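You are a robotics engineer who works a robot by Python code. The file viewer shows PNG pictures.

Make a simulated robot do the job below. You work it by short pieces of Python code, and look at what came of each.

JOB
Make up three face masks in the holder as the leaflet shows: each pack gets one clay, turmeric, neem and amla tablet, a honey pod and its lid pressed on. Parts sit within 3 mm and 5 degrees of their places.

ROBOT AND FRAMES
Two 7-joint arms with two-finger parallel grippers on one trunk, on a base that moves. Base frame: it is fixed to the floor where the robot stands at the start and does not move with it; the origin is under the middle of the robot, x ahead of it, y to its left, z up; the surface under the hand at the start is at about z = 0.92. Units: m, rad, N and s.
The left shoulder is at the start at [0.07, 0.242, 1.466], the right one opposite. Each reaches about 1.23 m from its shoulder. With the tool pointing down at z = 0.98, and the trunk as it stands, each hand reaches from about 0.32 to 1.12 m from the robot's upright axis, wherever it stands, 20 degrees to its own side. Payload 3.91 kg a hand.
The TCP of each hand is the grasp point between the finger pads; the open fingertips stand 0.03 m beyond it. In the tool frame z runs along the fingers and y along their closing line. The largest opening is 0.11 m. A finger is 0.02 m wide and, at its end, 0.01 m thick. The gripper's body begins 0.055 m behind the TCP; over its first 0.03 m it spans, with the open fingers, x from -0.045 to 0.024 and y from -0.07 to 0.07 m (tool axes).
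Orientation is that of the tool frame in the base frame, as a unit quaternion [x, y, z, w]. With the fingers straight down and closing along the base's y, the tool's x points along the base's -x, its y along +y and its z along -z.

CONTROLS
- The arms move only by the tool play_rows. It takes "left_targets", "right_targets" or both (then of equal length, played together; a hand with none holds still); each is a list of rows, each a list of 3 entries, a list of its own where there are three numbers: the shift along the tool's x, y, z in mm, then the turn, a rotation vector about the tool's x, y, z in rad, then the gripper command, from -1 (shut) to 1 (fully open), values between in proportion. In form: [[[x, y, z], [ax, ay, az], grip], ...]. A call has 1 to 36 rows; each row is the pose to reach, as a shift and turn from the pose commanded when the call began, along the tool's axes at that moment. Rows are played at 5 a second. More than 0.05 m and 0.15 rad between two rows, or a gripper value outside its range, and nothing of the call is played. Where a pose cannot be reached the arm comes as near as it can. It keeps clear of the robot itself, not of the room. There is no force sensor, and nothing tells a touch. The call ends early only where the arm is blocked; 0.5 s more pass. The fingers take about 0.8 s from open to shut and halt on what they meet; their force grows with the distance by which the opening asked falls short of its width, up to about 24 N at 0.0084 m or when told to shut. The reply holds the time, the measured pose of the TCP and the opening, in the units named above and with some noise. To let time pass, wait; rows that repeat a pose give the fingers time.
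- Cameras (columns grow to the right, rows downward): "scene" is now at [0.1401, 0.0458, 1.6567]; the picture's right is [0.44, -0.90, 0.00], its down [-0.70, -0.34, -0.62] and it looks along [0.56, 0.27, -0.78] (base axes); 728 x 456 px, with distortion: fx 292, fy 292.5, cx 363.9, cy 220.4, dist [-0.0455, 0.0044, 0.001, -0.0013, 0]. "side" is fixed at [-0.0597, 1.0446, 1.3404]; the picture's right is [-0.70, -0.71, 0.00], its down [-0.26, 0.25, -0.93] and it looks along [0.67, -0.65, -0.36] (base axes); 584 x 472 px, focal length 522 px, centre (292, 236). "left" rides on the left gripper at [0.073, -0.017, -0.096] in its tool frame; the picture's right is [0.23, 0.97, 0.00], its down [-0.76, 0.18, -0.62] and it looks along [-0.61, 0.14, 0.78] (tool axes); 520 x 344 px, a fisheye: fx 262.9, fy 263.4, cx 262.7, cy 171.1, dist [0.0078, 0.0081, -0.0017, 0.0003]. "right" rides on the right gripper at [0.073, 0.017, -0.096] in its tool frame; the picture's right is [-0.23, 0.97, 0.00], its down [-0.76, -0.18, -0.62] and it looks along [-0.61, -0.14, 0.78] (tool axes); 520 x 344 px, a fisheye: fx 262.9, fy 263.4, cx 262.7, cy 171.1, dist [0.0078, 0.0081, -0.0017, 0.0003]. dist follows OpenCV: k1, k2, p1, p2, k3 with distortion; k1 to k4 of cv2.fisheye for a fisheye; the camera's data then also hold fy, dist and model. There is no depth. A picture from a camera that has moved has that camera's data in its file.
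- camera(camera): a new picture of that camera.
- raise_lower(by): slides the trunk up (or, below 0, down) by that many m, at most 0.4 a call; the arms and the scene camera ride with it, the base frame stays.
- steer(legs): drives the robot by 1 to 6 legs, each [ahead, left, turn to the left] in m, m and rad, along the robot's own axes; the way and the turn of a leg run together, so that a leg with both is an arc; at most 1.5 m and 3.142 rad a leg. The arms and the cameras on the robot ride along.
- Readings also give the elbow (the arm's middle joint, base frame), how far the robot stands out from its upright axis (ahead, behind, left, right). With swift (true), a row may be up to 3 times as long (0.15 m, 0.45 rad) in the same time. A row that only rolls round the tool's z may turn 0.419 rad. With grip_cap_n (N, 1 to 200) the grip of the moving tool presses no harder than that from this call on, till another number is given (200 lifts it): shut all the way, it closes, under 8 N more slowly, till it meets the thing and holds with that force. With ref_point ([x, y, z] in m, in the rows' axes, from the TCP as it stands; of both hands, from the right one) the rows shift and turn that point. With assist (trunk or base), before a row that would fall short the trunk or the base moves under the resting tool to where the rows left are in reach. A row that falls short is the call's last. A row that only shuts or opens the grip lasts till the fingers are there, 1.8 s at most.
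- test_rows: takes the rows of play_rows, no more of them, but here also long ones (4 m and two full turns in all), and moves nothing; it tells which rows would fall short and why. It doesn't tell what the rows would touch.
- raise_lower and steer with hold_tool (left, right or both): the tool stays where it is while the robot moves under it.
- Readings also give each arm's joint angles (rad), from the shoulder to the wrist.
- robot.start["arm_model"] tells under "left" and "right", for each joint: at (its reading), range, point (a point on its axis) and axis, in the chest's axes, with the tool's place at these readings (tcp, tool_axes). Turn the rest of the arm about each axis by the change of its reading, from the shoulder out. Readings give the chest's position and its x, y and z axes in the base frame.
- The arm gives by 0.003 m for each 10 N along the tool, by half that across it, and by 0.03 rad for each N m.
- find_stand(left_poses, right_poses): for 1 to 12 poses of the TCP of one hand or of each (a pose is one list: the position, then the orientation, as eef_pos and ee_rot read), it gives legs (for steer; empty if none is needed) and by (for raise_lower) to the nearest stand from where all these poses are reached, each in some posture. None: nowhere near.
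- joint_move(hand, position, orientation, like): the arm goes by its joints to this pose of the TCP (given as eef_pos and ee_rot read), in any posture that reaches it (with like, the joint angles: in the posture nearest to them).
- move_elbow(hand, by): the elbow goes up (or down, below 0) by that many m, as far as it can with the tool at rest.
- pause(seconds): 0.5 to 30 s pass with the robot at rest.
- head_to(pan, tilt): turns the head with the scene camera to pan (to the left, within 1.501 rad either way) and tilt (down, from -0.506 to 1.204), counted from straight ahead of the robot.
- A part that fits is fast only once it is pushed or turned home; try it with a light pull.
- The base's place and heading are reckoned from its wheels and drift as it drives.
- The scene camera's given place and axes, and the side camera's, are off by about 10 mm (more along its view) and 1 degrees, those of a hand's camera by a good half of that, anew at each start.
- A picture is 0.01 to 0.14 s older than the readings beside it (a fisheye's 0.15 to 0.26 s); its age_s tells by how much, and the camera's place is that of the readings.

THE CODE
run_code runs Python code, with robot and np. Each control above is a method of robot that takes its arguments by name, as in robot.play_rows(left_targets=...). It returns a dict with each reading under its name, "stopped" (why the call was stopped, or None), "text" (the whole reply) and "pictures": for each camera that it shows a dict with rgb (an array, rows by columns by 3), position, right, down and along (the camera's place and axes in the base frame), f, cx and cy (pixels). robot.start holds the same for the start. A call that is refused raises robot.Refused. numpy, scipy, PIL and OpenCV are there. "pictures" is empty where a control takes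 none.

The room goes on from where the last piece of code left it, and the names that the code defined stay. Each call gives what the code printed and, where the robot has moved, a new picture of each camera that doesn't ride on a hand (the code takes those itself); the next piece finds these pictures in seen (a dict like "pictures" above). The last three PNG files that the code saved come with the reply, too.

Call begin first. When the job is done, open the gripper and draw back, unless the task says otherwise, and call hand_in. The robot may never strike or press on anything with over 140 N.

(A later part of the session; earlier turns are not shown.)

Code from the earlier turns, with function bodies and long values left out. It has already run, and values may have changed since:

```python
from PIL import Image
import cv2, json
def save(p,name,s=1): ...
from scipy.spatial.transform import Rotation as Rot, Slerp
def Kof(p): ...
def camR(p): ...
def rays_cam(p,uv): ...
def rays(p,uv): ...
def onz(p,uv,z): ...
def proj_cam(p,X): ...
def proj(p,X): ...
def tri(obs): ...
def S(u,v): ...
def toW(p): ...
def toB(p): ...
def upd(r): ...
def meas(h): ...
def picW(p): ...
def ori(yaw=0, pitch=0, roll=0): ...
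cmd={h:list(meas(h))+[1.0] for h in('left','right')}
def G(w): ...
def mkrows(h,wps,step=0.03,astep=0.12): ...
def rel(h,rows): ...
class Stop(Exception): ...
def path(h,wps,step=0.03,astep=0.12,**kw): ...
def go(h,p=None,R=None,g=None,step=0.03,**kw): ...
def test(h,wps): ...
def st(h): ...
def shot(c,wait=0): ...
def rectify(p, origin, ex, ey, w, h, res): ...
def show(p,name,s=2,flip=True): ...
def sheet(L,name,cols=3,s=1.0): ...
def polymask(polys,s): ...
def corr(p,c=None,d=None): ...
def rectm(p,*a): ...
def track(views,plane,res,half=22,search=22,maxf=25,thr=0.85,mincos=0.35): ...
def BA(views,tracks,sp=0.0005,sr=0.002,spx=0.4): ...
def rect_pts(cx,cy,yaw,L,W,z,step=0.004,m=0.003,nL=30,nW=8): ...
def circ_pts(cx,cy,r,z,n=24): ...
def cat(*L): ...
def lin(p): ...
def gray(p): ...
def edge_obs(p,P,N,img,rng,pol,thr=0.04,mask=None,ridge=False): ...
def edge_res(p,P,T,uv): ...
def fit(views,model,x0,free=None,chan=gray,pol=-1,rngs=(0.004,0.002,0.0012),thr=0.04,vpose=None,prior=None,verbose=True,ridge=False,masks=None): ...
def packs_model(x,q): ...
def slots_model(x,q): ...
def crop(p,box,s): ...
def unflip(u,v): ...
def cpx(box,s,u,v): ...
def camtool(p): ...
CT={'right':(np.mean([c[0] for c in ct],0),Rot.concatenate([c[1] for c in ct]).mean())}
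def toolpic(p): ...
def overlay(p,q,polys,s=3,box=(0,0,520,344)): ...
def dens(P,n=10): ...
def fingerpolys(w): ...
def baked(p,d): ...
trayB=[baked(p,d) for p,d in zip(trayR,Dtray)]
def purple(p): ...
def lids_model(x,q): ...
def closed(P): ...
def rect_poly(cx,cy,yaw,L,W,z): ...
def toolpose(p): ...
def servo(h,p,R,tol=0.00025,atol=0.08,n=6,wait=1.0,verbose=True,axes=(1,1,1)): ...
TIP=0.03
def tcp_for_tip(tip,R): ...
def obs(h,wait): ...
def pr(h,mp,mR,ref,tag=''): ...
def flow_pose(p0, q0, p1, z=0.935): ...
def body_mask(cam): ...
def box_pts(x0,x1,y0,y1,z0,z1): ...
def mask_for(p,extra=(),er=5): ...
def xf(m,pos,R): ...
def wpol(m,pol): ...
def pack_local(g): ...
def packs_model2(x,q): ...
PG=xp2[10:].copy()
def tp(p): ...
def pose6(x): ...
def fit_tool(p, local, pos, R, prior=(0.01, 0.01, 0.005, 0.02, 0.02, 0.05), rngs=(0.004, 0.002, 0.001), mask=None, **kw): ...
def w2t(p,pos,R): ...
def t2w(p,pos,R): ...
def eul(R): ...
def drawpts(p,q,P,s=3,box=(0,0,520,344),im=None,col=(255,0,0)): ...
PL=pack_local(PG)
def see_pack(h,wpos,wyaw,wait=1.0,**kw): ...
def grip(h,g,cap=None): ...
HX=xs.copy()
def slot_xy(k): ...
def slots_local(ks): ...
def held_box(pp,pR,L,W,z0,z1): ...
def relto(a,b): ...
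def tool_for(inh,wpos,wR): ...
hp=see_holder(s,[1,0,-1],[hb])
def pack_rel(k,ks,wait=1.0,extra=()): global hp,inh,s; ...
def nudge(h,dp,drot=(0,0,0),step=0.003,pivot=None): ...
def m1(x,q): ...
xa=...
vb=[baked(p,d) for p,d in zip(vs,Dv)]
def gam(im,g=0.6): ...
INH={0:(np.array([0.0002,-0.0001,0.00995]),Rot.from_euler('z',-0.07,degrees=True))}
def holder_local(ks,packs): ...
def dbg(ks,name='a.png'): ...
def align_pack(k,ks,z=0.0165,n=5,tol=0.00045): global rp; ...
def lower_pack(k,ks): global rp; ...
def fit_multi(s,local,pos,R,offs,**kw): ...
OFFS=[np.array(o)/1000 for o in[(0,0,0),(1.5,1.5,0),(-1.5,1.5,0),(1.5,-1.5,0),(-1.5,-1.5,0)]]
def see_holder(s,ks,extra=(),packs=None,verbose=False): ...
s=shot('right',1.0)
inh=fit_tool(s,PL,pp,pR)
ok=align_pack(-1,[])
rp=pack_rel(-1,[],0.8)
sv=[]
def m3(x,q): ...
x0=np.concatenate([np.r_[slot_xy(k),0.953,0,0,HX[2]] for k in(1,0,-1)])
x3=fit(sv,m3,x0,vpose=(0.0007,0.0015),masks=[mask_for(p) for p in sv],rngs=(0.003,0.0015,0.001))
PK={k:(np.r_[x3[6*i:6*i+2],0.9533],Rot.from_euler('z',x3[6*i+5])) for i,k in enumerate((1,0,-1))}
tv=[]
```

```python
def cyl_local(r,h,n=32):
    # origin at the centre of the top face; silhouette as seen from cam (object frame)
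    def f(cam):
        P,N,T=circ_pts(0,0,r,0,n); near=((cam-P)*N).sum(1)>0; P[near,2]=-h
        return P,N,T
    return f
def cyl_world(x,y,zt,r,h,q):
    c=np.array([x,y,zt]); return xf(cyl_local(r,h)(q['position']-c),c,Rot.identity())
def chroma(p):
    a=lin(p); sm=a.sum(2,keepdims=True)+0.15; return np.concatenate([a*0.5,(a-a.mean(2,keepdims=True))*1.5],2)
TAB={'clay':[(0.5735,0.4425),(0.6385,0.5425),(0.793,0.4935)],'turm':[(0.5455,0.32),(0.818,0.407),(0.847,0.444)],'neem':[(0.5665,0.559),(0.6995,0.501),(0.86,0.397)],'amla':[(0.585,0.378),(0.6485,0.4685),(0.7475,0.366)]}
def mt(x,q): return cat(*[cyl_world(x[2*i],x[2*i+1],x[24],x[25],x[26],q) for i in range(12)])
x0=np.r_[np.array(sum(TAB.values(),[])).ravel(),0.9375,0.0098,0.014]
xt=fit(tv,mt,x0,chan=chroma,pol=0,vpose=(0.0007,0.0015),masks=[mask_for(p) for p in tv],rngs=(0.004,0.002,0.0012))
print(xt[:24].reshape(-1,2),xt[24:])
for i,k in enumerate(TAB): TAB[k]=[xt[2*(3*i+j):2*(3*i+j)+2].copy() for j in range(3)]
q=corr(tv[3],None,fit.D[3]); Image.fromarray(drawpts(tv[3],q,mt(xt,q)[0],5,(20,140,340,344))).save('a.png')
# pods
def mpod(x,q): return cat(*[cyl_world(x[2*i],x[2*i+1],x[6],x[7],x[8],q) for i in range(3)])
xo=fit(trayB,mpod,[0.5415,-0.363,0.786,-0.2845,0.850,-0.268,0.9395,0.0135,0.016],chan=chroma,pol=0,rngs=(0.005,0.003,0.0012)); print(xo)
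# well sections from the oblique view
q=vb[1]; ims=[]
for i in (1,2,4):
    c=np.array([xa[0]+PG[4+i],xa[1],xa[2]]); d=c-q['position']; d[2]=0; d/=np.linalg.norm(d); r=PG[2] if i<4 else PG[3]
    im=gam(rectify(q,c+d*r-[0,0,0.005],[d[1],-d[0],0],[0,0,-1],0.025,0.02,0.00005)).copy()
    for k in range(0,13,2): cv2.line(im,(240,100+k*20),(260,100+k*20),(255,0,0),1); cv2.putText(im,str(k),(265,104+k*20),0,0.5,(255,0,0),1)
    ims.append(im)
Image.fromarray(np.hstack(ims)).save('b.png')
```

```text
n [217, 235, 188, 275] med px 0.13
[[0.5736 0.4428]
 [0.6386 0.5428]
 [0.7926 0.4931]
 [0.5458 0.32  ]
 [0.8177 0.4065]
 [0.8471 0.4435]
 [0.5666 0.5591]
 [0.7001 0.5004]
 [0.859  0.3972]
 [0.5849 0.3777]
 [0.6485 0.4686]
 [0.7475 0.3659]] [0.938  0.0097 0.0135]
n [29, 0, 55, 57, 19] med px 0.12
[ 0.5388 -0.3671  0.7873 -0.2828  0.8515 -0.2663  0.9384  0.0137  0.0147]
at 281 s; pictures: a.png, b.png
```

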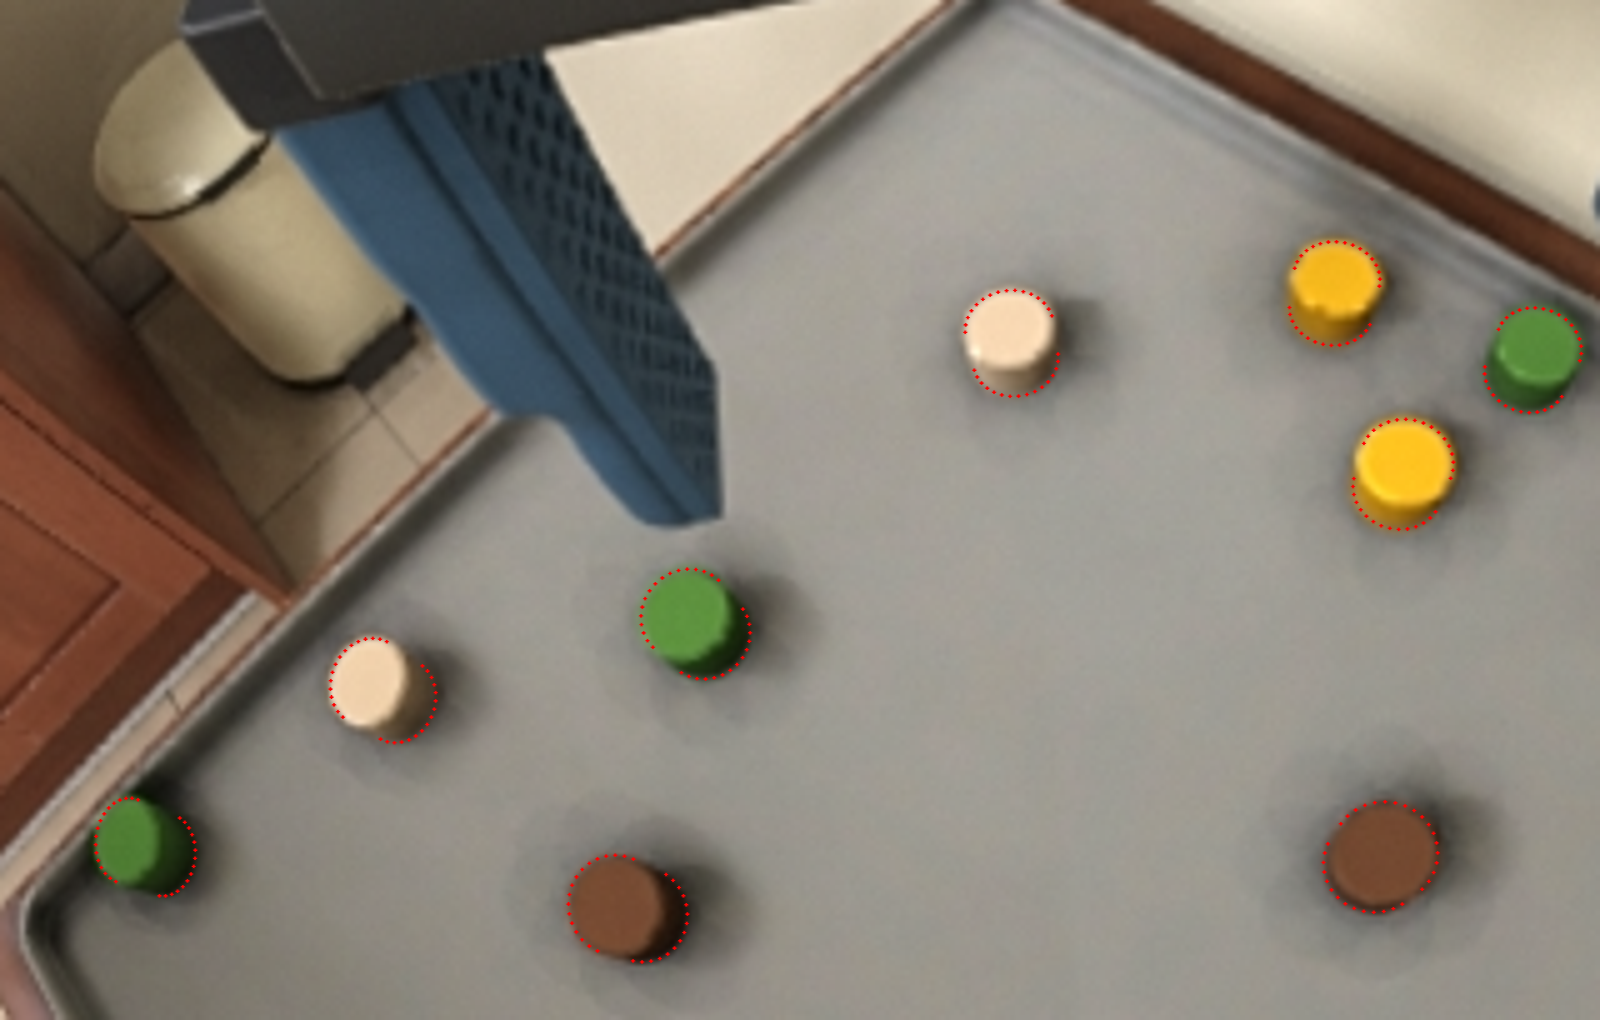

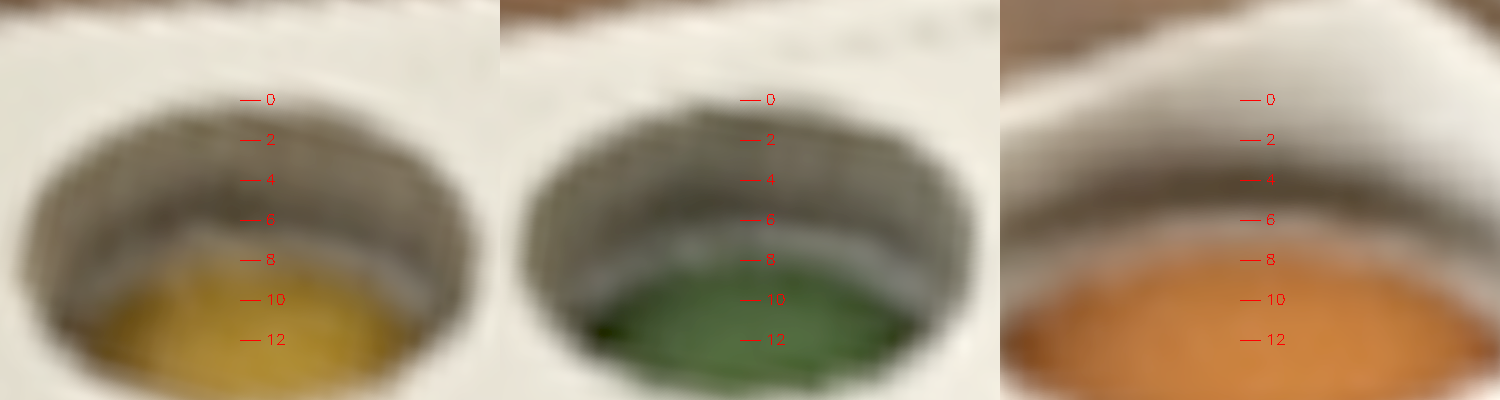

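```python
H='right'
CY={'tab':dict(r=0.0097,h=0.0137,zt=0.938),'pod':dict(r=0.0137,h=0.0147,zt=0.9387)}
def best_tool(s):
    t,R=toolpose(s); return (t+s['cmd'][0])/2,R
def fit_cyl(s,c,pos,R,prior=(0.004,0.004,0.0008),rngs=(0.003,0.0015,0.001),extra=()):
    pr=tuple(prior)+(1e-4,)*3
    return fit_tool(s,cyl_local(c['r'],c['h'],48),pos,R,prior=pr,rngs=rngs,mask=mask_for(s,extra,3),chan=chroma,pol=0,verbose=False)
def see_cyl(c,wp,wait=0.8,**kw):
    global s
    s=shot(H,wait); t,R=best_tool(s); r=fit_cyl(s,c,R.inv().apply(np.array(wp)-t),R.inv(),**kw)
    print('  cyl in tool',(r[0]*1000).round(2),'n',fit.n,'e',round(fit.e,2),'world',(t+R.apply(r[0])).round(4)); return r,t+R.apply(r[0])
OV=0.0058
def pick_cyl(c,xy,R,open_w,cap=6,off=(0,0),zsafe=1.03):
    global inh,s
    wp=np.r_[xy,c['zt']]; want=np.array([off[0],off[1],TIP-OV])
    tg=wp-R.apply(want)
    path(H,[(np.r_[cmd[H][0][:2],max(cmd[H][0][2],zsafe)],None,None,0.015),(np.r_[tg[:2],zsafe],R,G(open_w)),(tg+[0,0,0.014],None,None,0.012)])
    r,w2=see_cyl(c,wp,1.2); assert fit.n[0]>=18 and np.linalg.norm(w2-wp)<0.005
    d=R.apply(r[0]-want); go(H,cmd[H][0]+d,step=0.004)
    r,w2=see_cyl(c,np.r_[w2[:2],c['zt']],1.0)
    d=R.apply(r[0]-want)
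    if np.abs(d[:2]).max()>0.0015 or abs(d[2])>0.0009:
        go(H,cmd[H][0]+d*0.7,step=0.003); r,w2=see_cyl(c,np.r_[w2[:2],c['zt']],1.0)
    w=grip(H,-1,cap); print('  width',w)
    assert abs(w-2*c['r'])<0.003
    path(H,[(cmd[H][0]+[0,0,0.012],None,None,0.004),(np.r_[cmd[H][0][:2],zsafe],None,None,0.015)])
    s=shot(H,0.6); inh=fit_cyl(s,c,np.array([r[0][0],0.0002,r[0][2]]),r[1],prior=(0.002,0.0006,0.0007))
    print('  in hand',(inh[0]*1000).round(2),'n',fit.n,'e',round(fit.e,2),'w',s['w'])
def cyl_pts_tool(c,pose): return xf(cyl_local(c['r'],c['h'],48)(pose[1].inv().apply(CT[H][0]-pose[0])),*pose)[0]
pick_cyl(CY['tab'],TAB['clay'][0],ori(0),0.034)
Image.fromarray(drawpts(s,tp(s),cyl_pts_tool(CY['tab'],inh),8,(180,150,340,280))).save('a.png')
```

```text
cyl in tool [ 0.15  1.46 38.42] n [47] e 0.16 world [0.5729 0.4441 0.9378]
  cyl in tool [-0.5  -0.96 23.39] n [48] e 0.17 world [0.5738 0.4434 0.9381]
  width 0.0191
  in hand [-0.33  0.21 23.33] n [21] e 0.14 w 0.0191
at 292 s; pictures: scene, side, a.png
```

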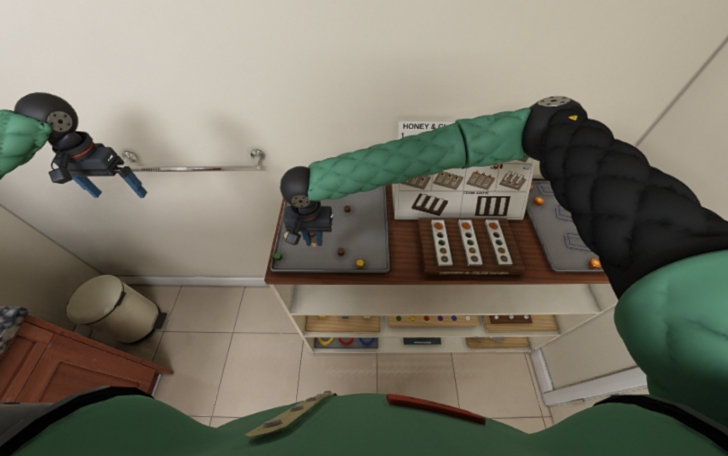

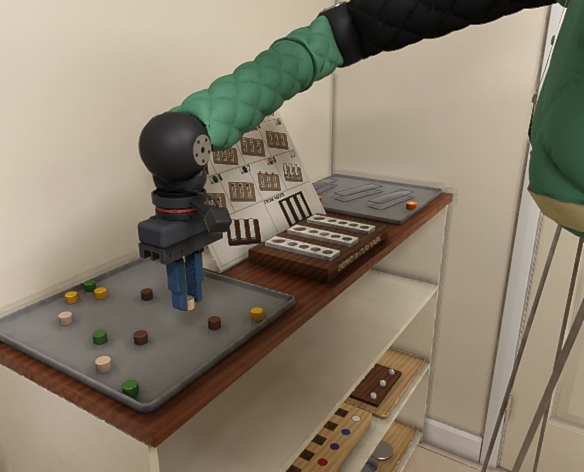

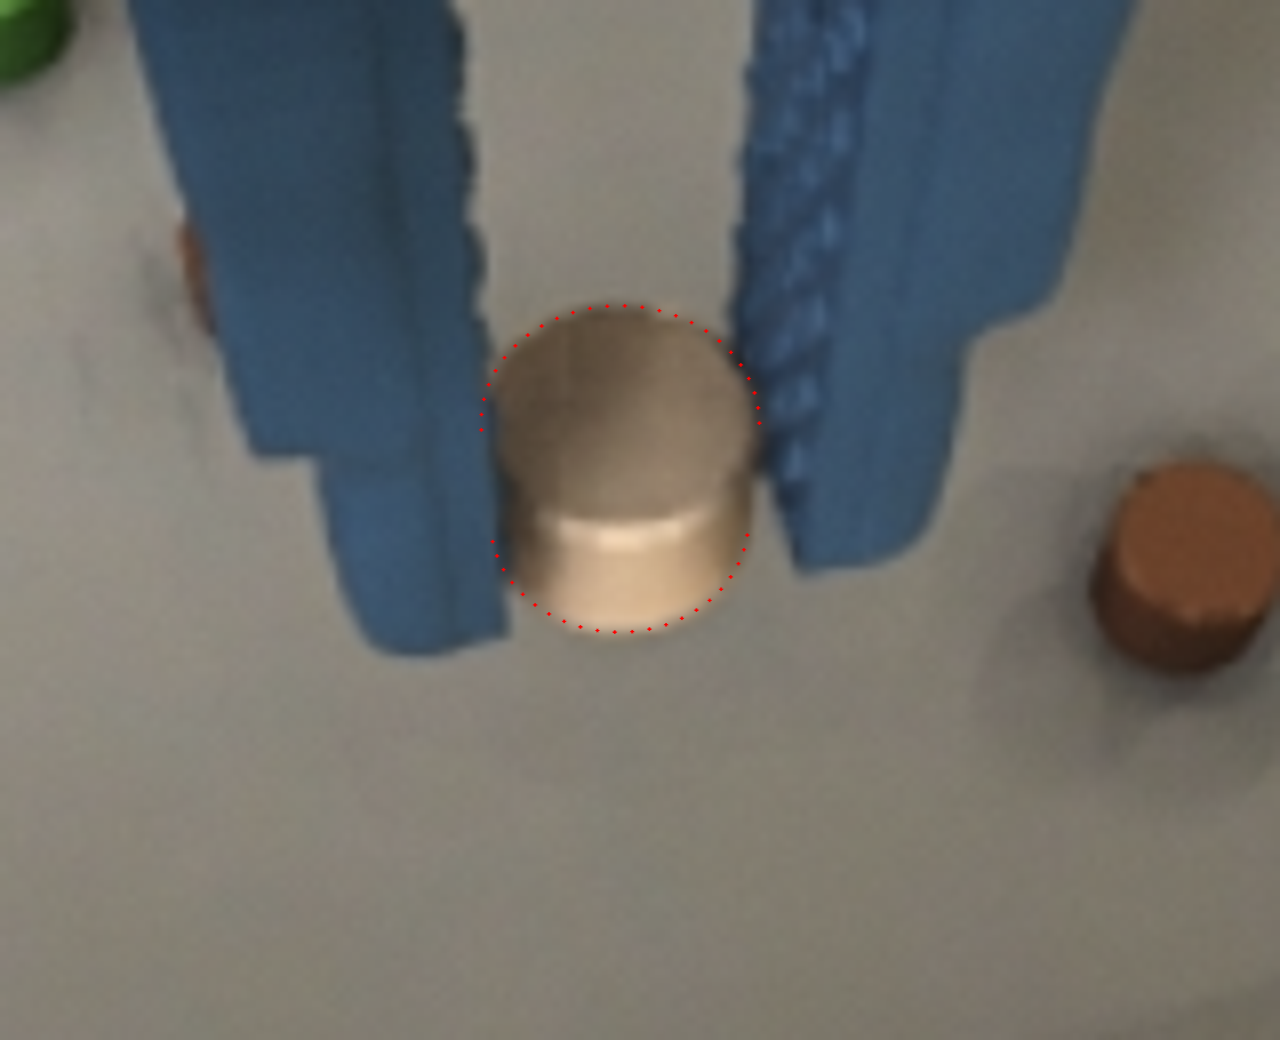

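```python
FILLED={}   # (k,i) -> cylinder type
ORG=np.array([HX[0],HX[1],0.9533])
def well_w(k,i): return PK[k][0]+PK[k][1].apply([PG[4+i],0,0])
def packs_local(ks,skip=()):
    L=[]
    for k in ks:
        parts=[wpol(rect_pts(0,0,0,PG[0],PG[1],0,nL=40),-1)]+[wpol(circ_pts(PG[4+i],0,PG[2] if i<4 else PG[3],0,24),1) for i in range(5) if (k,i) not in FILLED and (k,i) not in skip]
        L.append(xf(cat(*parts),PK[k][0]-ORG,PK[k][1]))
    return cat(*L)
def cyl_hull(c,pose,z0=None,m=0.0005):
    P=np.concatenate([circ_pts(0,0,c['r']+m,z,16)[0] for z in(m,-c['h'] if z0 is None else z0)]); return pose[1].apply(P)+pose[0]
def see_packs(s,extra,k=None,skip=()):
    t,R=best_tool(s); p0,R0=R.inv().apply(ORG-t),R.inv()
    ex=list(extra)+[cyl_hull(CY[ty],(R.inv().apply(well_w(*ki)+[0,0,CY[ty]['h']-0.006]-t),R.inv()),-CY[ty]['h']+0.006,0.002) for ki,ty in FILLED.items()]
    m=mask_for(s,ex,3); see_packs.mask=m
    r=fit_multi(s,packs_local((1,0,-1),skip),p0,R0,OFFS,mask=m,prior=(0.003,0.003,0.002,0.004,0.004,0.01),rngs=(0.003,0.0015,0.001)); n=fit.n[0]
    if k is not None:
        r2=fit_tool(s,packs_local((k,),skip),*r,mask=m,prior=(0.001,0.001,0.0001,0.0005,0.0005,0.004),rngs=(0.002,0.001),verbose=False)
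        see_packs.info=(n,fit.n[0],round(fit.e,2)); see_packs.rigid=r
        return r2
    return r
def cyl_rel(c,k,i,wait=0.9,refit=False):
    global s,hp,inh
    s=shot(H,wait)
    if refit: inh=fit_cyl(s,c,*inh,prior=(0.002,0.001,0.0007))
    hp=see_packs(s,[cyl_hull(c,inh)],k)
    f=lambda hp: hp[1].inv().apply(inh[0]+inh[1].apply([0,0,-c['h']])-hp[0])+ORG-well_w(k,i)
    e=f(hp); print('  bottom-well mm',(e*1000).round(2),'rigid',(f(see_packs.rigid)*1000).round(2),see_packs.info,'inh',(inh[0]*1000).round(2),'dz meas-cmd',round((toolpose(s)[0][2]-cmd[H][0][2])*1000,1))
    return e
def hover_cyl(c,k,i,R=None,zsafe=1.03):
    global e
    R=ori(0) if R is None else R
    tg=well_w(k,i)+[0,0,c['h']+0.006]-R.apply(inh[0])
    path(H,[(np.r_[tg[:2],zsafe],R,None),(tg,None,None,0.01)])
    e=cyl_rel(c,k,i,1.3)
def dbg2(c,name='a.png',sc=4,box=(60,110,460,344)):
    im=drawpts(s,tp(s),cyl_pts_tool(c,inh),sc,box); im=drawpts(s,tp(s),xf(packs_local((1,0,-1)),*hp)[0],sc,box,im=im,col=(0,0,255)); Image.fromarray(im).save(name)
c=CY['tab']; hover_cyl(c,-1,0); dbg2(c)
```

```text
bottom-well mm [0.   1.06 4.63] rigid [-0.01  1.03  4.64] (352, 36, np.float64(0.17)) inh [-0.33  0.21 23.33] dz meas-cmd -0.9
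at 299 s; pictures: scene, side, a.png
```

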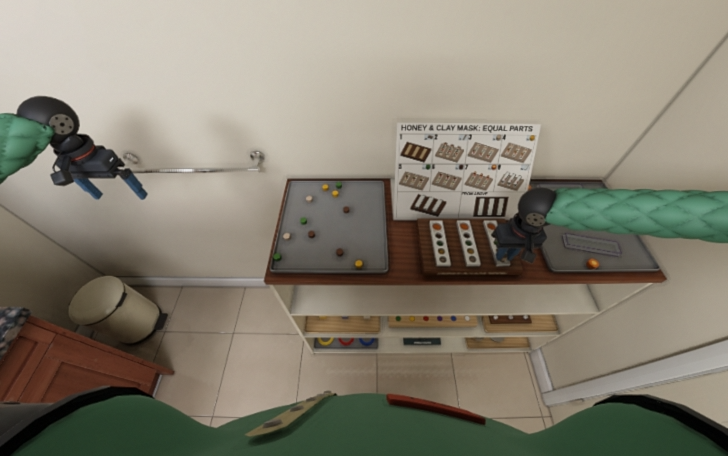

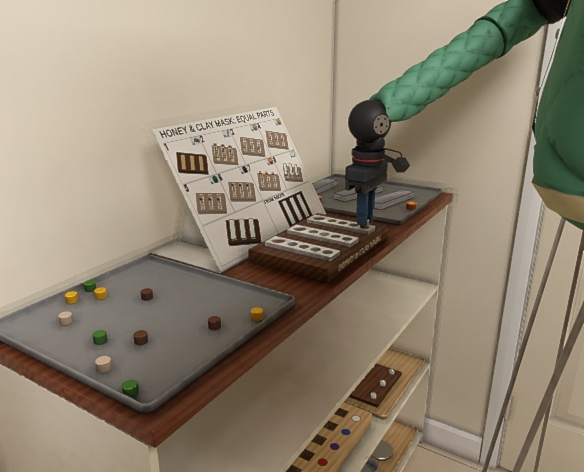

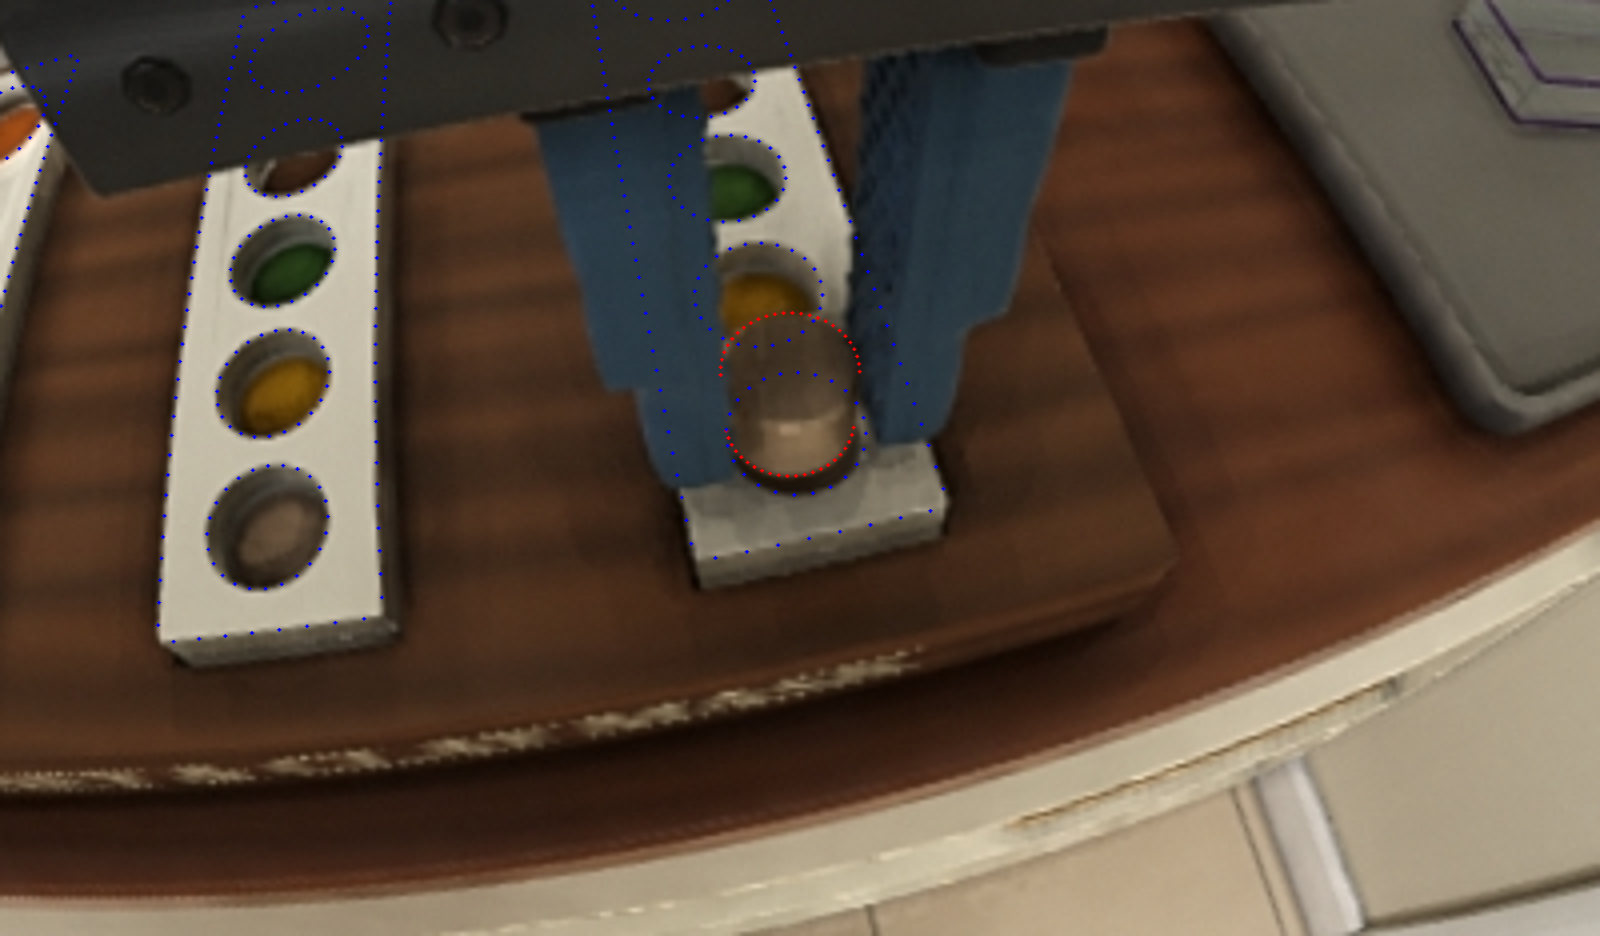

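```python
def align_cyl(c,k,i,z=0.0018,tol=0.0005,n=7):
    global e
    for j in range(n):
        if np.linalg.norm(e[:2])<tol and e[2]<z+0.0015: return True
        assert np.linalg.norm(e[:2])<0.005
        g=0.8 if j==0 else 0.6
        nudge(H,[-e[0]*g,-e[1]*g,(z-e[2])*(0.8 if j==0 else 0.4)]); e=cyl_rel(c,k,i)
    return np.linalg.norm(e[:2])<tol*1.5
def lower_cyl(c,k,i,depth=-0.006):
    global e
    exp=e[2]
    for j in range(8):
        dz=max(-0.0028,depth-0.0006-e[2]); z0=e[2]; exp+=dz
        nudge(H,[-e[0]*0.4,-e[1]*0.4,dz]); e=cyl_rel(c,k,i)
        if e[2]<depth+0.0005: return True
        if e[2]-exp>0.0015 and z0-e[2]<0.0004: return e[2]<depth+0.0015
    return False
ok=align_cyl(c,-1,0); print(ok)
if ok: print(lower_cyl(c,-1,0))
dbg2(c)
```

```text
bottom-well mm [-0.94 -0.02  1.8 ] rigid [-0.9  -0.06  1.81] (341, 32, np.float64(0.18)) inh [-0.33  0.21 23.33] dz meas-cmd -0.8
  bottom-well mm [-0.21 -0.06  1.89] rigid [-0.23 -0.13  1.9 ] (342, 32, np.float64(0.18)) inh [-0.33  0.21 23.33] dz meas-cmd -0.8
True
  bottom-well mm [-0.14 -0.14 -0.47] rigid [-0.15 -0.21 -0.47] (339, 30, np.float64(0.16)) inh [-0.33  0.21 23.33] dz meas-cmd -1.4
  bottom-well mm [-0.05 -0.15 -3.33] rigid [-0.05 -0.28 -3.33] (331, 30, np.float64(0.18)) inh [-0.33  0.21 23.33] dz meas-cmd -0.5
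  bottom-well mm [-0.64 -0.14 -4.64] rigid [-0.69 -0.25 -4.64] (325, 27, np.float64(0.17)) inh [-0.33  0.21 23.33] dz meas-cmd 0.8
  bottom-well mm [-0.65 -0.07 -4.69] rigid [-0.66 -0.19 -4.69] (324, 27, np.float64(0.18)) inh [-0.33  0.21 23.33] dz meas-cmd 2.8
True
at 307 s; pictures: scene, side, a.png
```

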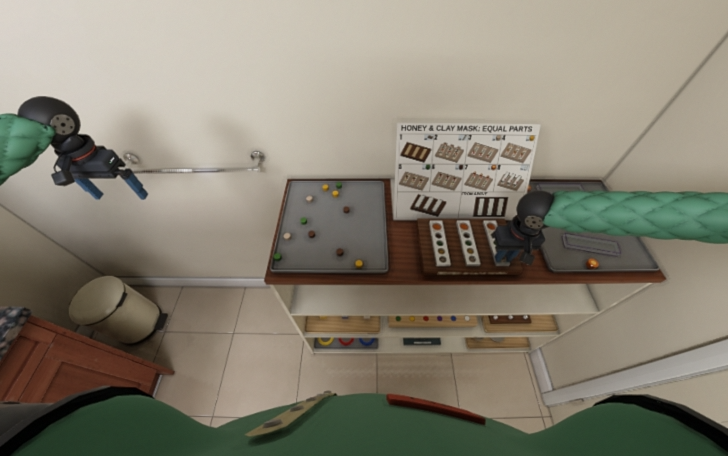

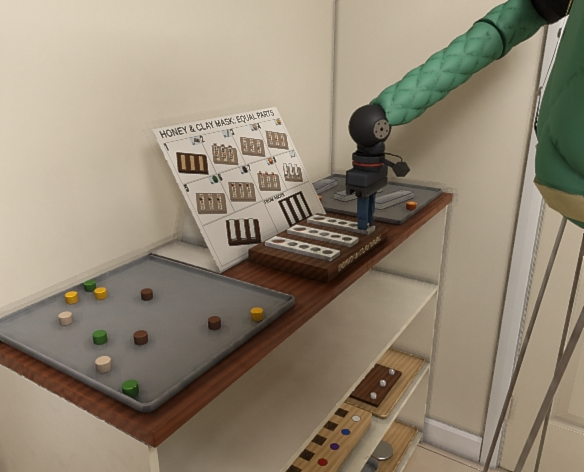

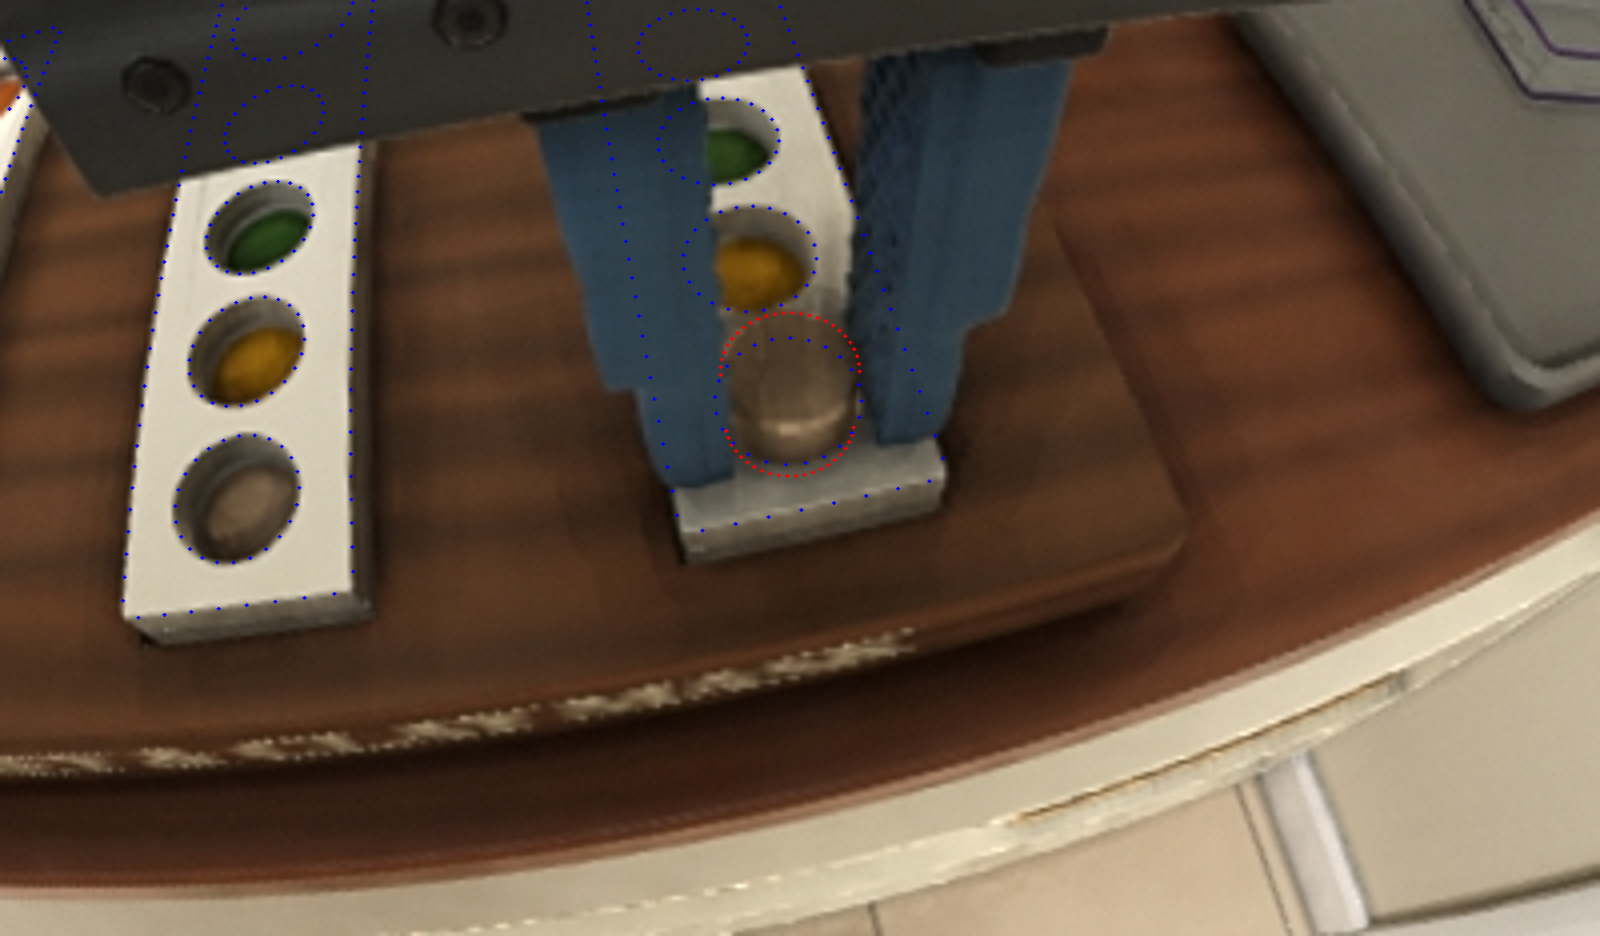

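```python
s0=s
nudge(H,[0.0002,0,0.0025]); grip(H,G(0.028)); s=shot(H,0.6)
def top_local(r): return circ_pts(0,0,r,0,48)
hp2=see_packs(s,[cyl_hull(c,inh)],-1)
for ss,hh in((s0,hp),(s,hp2)):
    r=fit_tool(ss,top_local(c['r']),*inh,prior=(0.002,0.002,0.002,1e-4,1e-4,1e-4),rngs=(0.0015,0.001),mask=mask_for(ss,(),3),chan=chroma,pol=0,thr=0.02)
    print((hh[1].inv().apply(r[0]-hh[0])+ORG-well_w(-1,0))*1000)
Image.fromarray(np.hstack([crop(s0,(200,150,320,270),7),crop(s,(200,150,320,270),7)])).save('a.png')
go(H,cmd[H][0]+[0,0,0.015],step=0.004)
go(H,cmd[H][0]+[0,0,0.03],g=G(0.06),step=0.01)
go(H,[0.545,-0.09,1.0],ori(0,25))
b=shot(H,1.2); Image.fromarray(crop(b,(140,130,400,330),6)).save('b.png')
```

```text
n [15] med px 0.15
[-1.0979 -0.1886  8.8173]
n [20] med px 0.5
[ 0.7418 -0.55    8.0337]
at 314 s; pictures: scene, side, a.png, b.png
```

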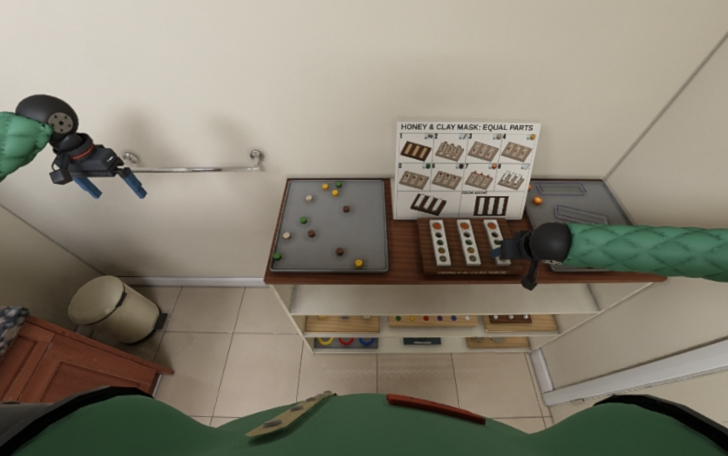

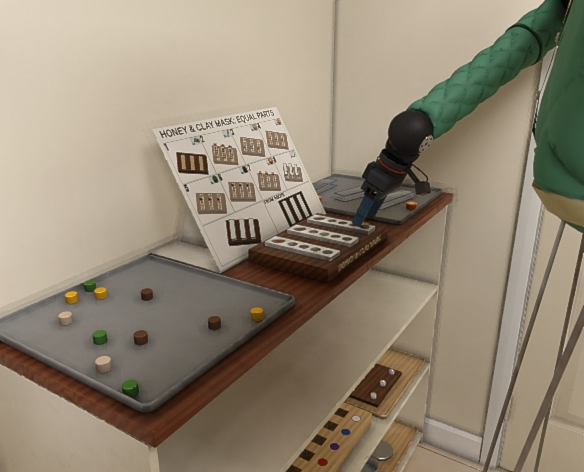

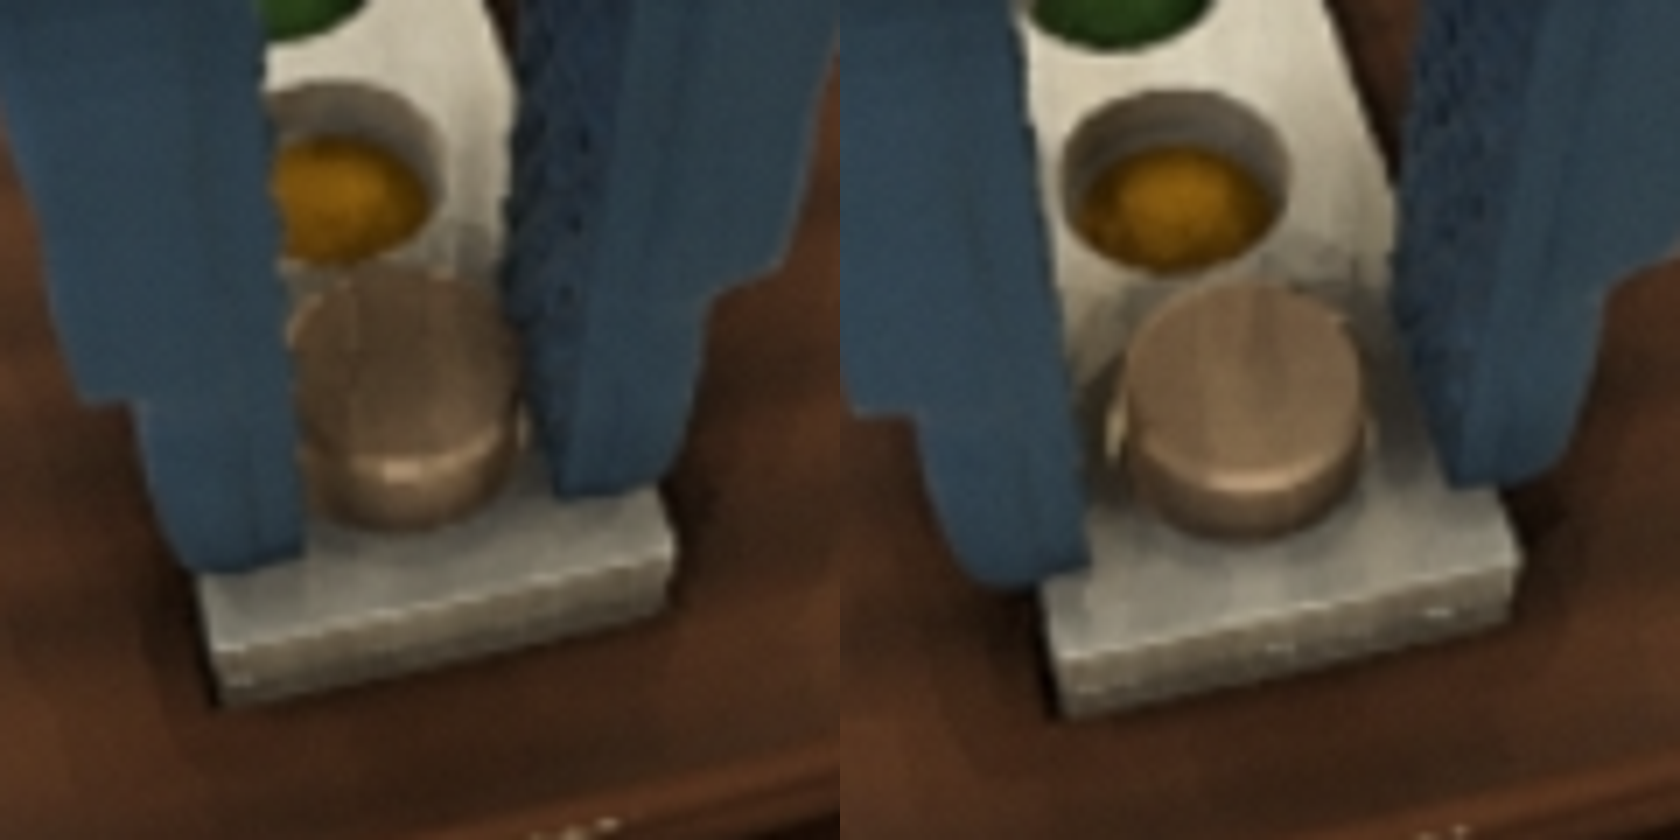

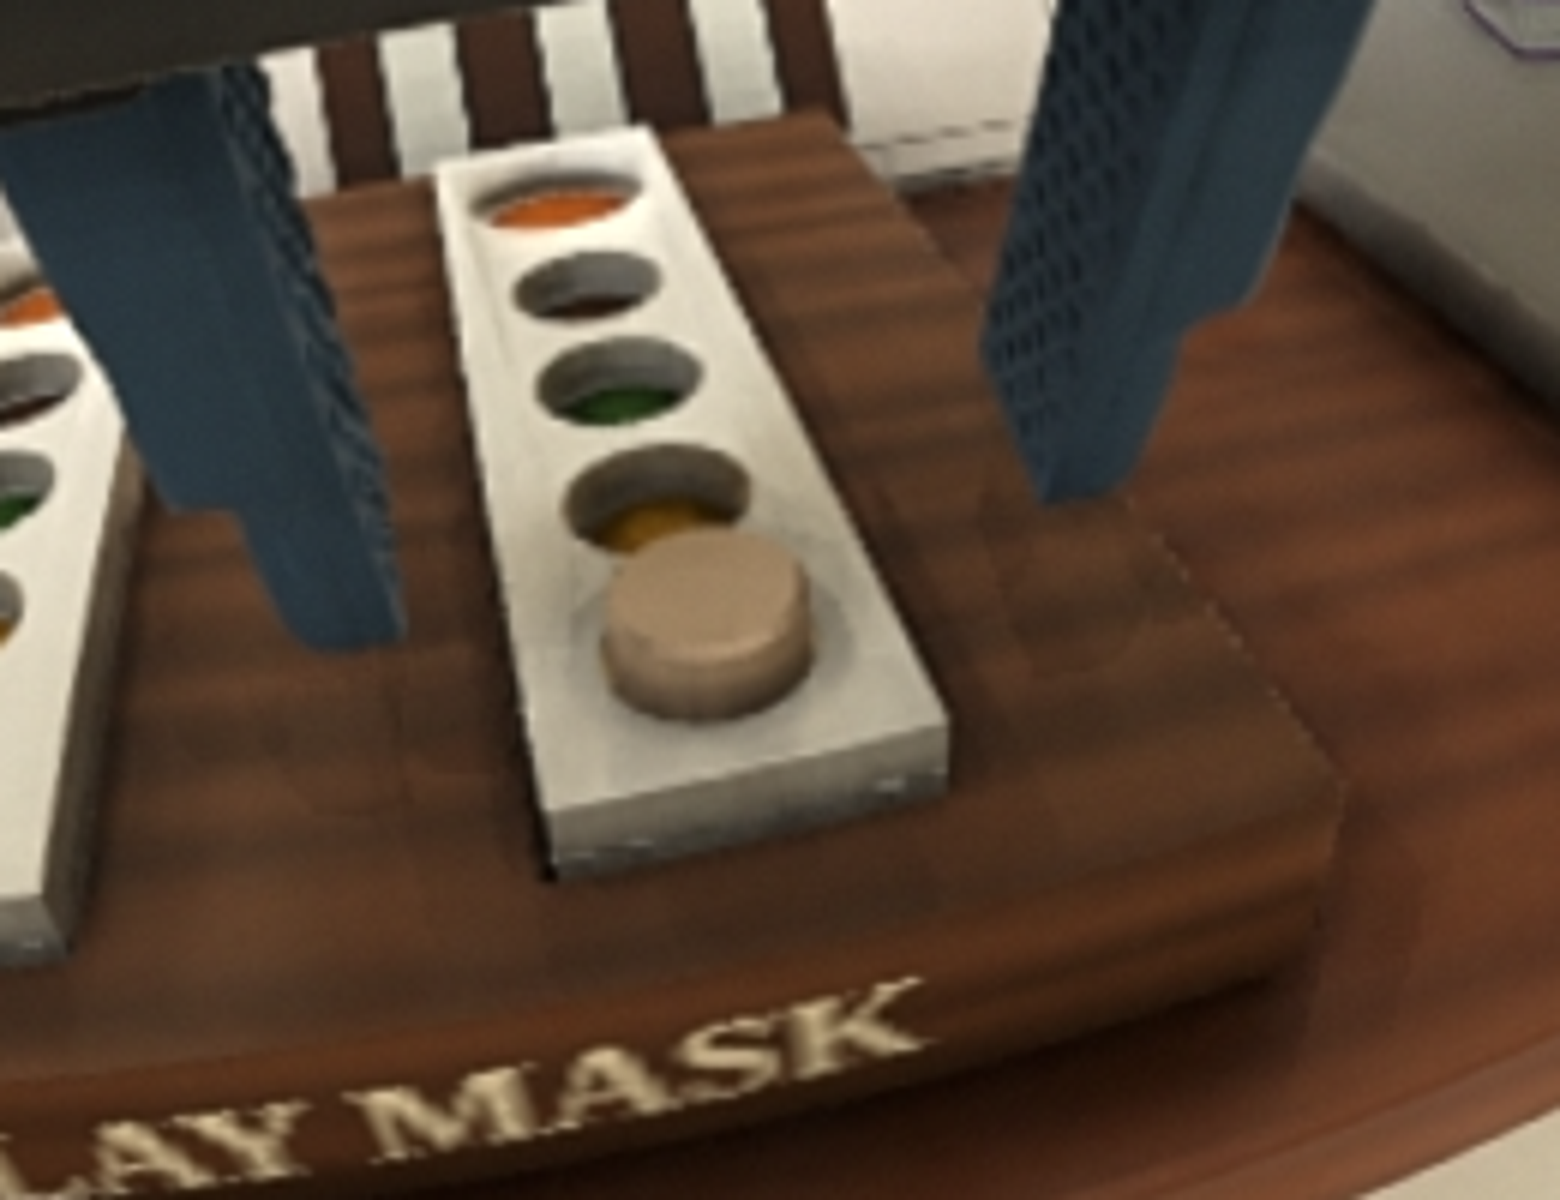

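```python
FILLED[(-1,0)]='tab'
def lower_cyl(c,k,i,depth=-0.0052):
    global e
    exp=e[2]
    for j in range(8):
        dz=min(-0.0009,max(-0.0028,depth-0.0004-e[2])); z0=e[2]; exp+=dz
        g=0.4 if e[2]>-0.003 else 0.2
        nudge(H,[-e[0]*g,-e[1]*g,dz]); e=cyl_rel(c,k,i); lower_cyl.over=e[2]-exp
        if e[2]<depth-0.0004: return True
        if e[2]-exp>0.0010 and z0-e[2]<0.0004 and e[2]<depth+0.0012: return True
        if e[2]-exp>0.002 and z0-e[2]<0.0004: return False
    return False
def place_cyl(ty,k,i,R=None):
    global e
    c=CY[ty]; hover_cyl(c,k,i,R)
    assert align_cyl(c,k,i),'not aligned'
    assert lower_cyl(c,k,i),'not down'
    if lower_cyl.over>0.001: nudge(H,[0,0,lower_cyl.over-0.0008])
    grip(H,G(2*c['r']+0.008)); FILLED[(k,i)]=ty
    path(H,[(cmd[H][0]+[0,0,0.012],None,None,0.004),(np.r_[cmd[H][0][:2],1.03],None,G(0.045),0.015)])
    s2=shot(H,0.4); return crop(s2,(120,150,400,344),3)
go(H,[0.56,-0.09,1.03],ori(0))
ims=[]
for j,k in((1,0),(2,1)):
    print('clay',k); pick_cyl(CY['tab'],TAB['clay'][j],ori(0),0.034); ims.append(place_cyl('tab',k,0))
sheet(ims,'a.png',2)
```

```text
clay 0
  cyl in tool [ 0.06  1.   38.04] n [48] e 0.15 world [0.6384 0.5435 0.9379]
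  cyl in tool [ 0.32 -0.4  23.36] n [48] e 0.16 world [0.6375 0.544  0.9379]
  width 0.0193
  in hand [ 0.86  0.2  23.11] n [23] e 0.15 w 0.0193
  bottom-well mm [-0.61  0.58  3.11] rigid [-0.65  0.69  3.1 ] (236, 34, np.float64(0.16)) inh [ 0.86  0.2  23.11] dz meas-cmd -0.2
  bottom-well mm [-0.67  0.46  3.22] rigid [-0.72  0.55  3.22] (237, 35, np.float64(0.15)) inh [ 0.86  0.2  23.11] dz meas-cmd 0.7
  bottom-well mm [0.02 0.38 2.74] rigid [-0.01  0.5   2.74] (240, 35, np.float64(0.18)) inh [ 0.86  0.2  23.11] dz meas-cmd -1.4
  bottom-well mm [0.15 0.06 0.39] rigid [0.15 0.14 0.4 ] (230, 32, np.float64(0.18)) inh [ 0.86  0.2  23.11] dz meas-cmd -1.2
  bottom-well mm [-0.65 -0.1  -2.61] rigid [-0.69  0.04 -2.61] (224, 32, np.float64(0.15)) inh [ 0.86  0.2  23.11] dz meas-cmd 0.6
  bottom-well mm [-0.47 -0.04 -4.76] rigid [-0.37  0.11 -4.76] (217, 30, np.float64(0.22)) inh [ 0.86  0.2  23.11] dz meas-cmd -0.1
  bottom-well mm [-0.47 -0.01 -4.76] rigid [-0.37  0.14 -4.76] (215, 30, np.float64(0.17)) inh [ 0.86  0.2  23.11] dz meas-cmd 0.8
Traceback (most recent call last):
  File "code48", line 26, in <module>
    print('clay',k); pick_cyl(CY['tab'],TAB['clay'][j],ori(0),0.034); ims.append(place_cyl('tab',k,0))
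                                                                                 ~~~~~~~~~^^^^^^^^^^^
  File "code48", line 22, in place_cyl
    s2=shot(H,0.4); return crop(s2,(120,150,400,344),3)
  File "code5", line 55, in shot
    if wait: upd(robot.pause(seconds=wait))
                 ~~~~~~~~~~~^^^^^^^^^^^^^^
Refused: 0.4 is not a number from 0.5 to 30
at 347 s; pictures: scene, side
```

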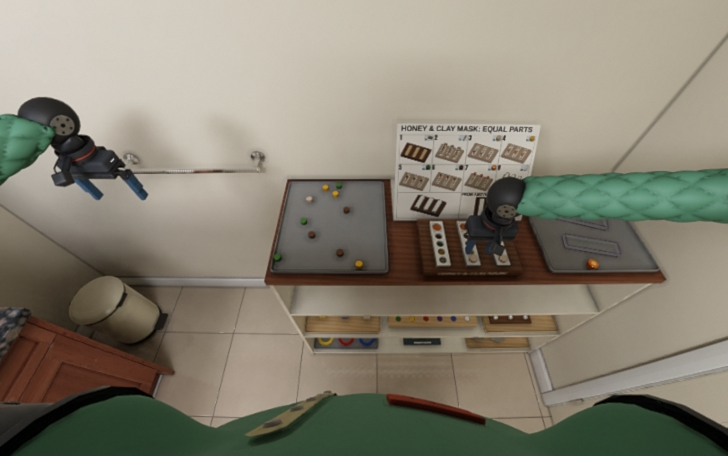

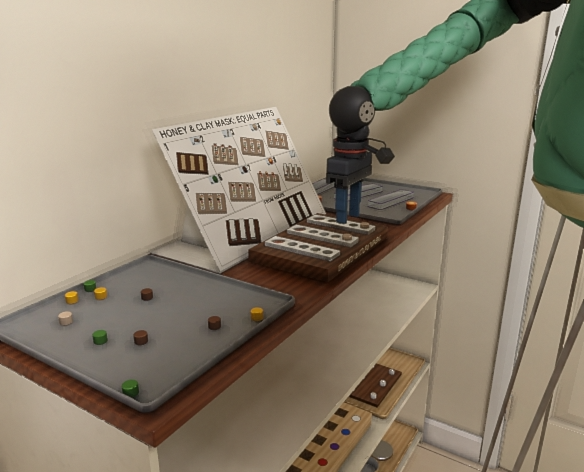

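```python
_shot=shot
def shot(c,wait=0): return _shot(c,max(wait,0.5) if wait else 0)
def via(xy,zsafe=1.03):
    # keep clear of the leaflet when passing between a tray's far part and the holder
    p=cmd[H][0]; far=[q for q in(p[:2],xy) if q[0]>0.69 and abs(q[1])>0.2]
    if len(far)==1: path(H,[(np.r_[p[:2],max(p[2],zsafe)],None,None,0.015),([0.66,0.31 if far[0][1]>0 else -0.33,zsafe],None,None)])
def do(ty,xy,k,i,Rp=None,Rw=None,open_w=0.034,off=(0,0)):
    Rp=ori(0) if Rp is None else Rp
    print(ty,k,i); via(xy); pick_cyl(CY[ty],xy,Rp,open_w,off=off); via(well_w(k,i)[:2]); return place_cyl(ty,k,i,Rw)
ims=[crop(shot(H),(120,150,400,344),3)]
ims.append(do('tab',TAB['clay'][2],1,0))
sheet(ims,'a.png',2)
```

```text
tab 1 0
  cyl in tool [ 0.84 -0.59 39.33] n [48] e 0.14 world [0.7921 0.493  0.9378]
  cyl in tool [-0.32  0.05 23.29] n [48] e 0.15 world [0.7919 0.4932 0.9374]
  cyl in tool [ 0.48  1.08 23.62] n [48] e 0.15 world [0.7921 0.4942 0.9374]
  width 0.0193
  in hand [ 0.47  0.2  23.44] n [22] e 0.15 w 0.0193
  bottom-well mm [-0.21  0.93  5.36] rigid [-0.24  1.08  5.35] (200, 35, np.float64(0.16)) inh [ 0.47  0.2  23.44] dz meas-cmd 1.0
  bottom-well mm [-0.    0.07  1.3 ] rigid [-0.04  0.17  1.29] (199, 34, np.float64(0.18)) inh [ 0.47  0.2  23.44] dz meas-cmd -0.8
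  bottom-well mm [-0.76  0.04 -1.66] rigid [-0.81  0.15 -1.66] (185, 31, np.float64(0.18)) inh [ 0.47  0.2  23.44] dz meas-cmd -1.2
  bottom-well mm [-0.68  0.13 -4.66] rigid [-0.72  0.26 -4.66] (177, 29, np.float64(0.15)) inh [ 0.47  0.2  23.44] dz meas-cmd -1.8
  bottom-well mm [ 0.04 -0.04 -5.34] rigid [ 0.07  0.06 -5.34] (181, 30, np.float64(0.17)) inh [ 0.47  0.2  23.44] dz meas-cmd -1.3
  bottom-well mm [ 0.1  -0.05 -5.44] rigid [ 0.14  0.04 -5.45] (179, 30, np.float64(0.19)) inh [ 0.47  0.2  23.44] dz meas-cmd -0.5
  bottom-well mm [ 0.11 -0.01 -5.48] rigid [ 0.14  0.05 -5.49] (179, 30, np.float64(0.18)) inh [ 0.47  0.2  23.44] dz meas-cmd 0.4
at 383 s; pictures: scene, side, a.png
```

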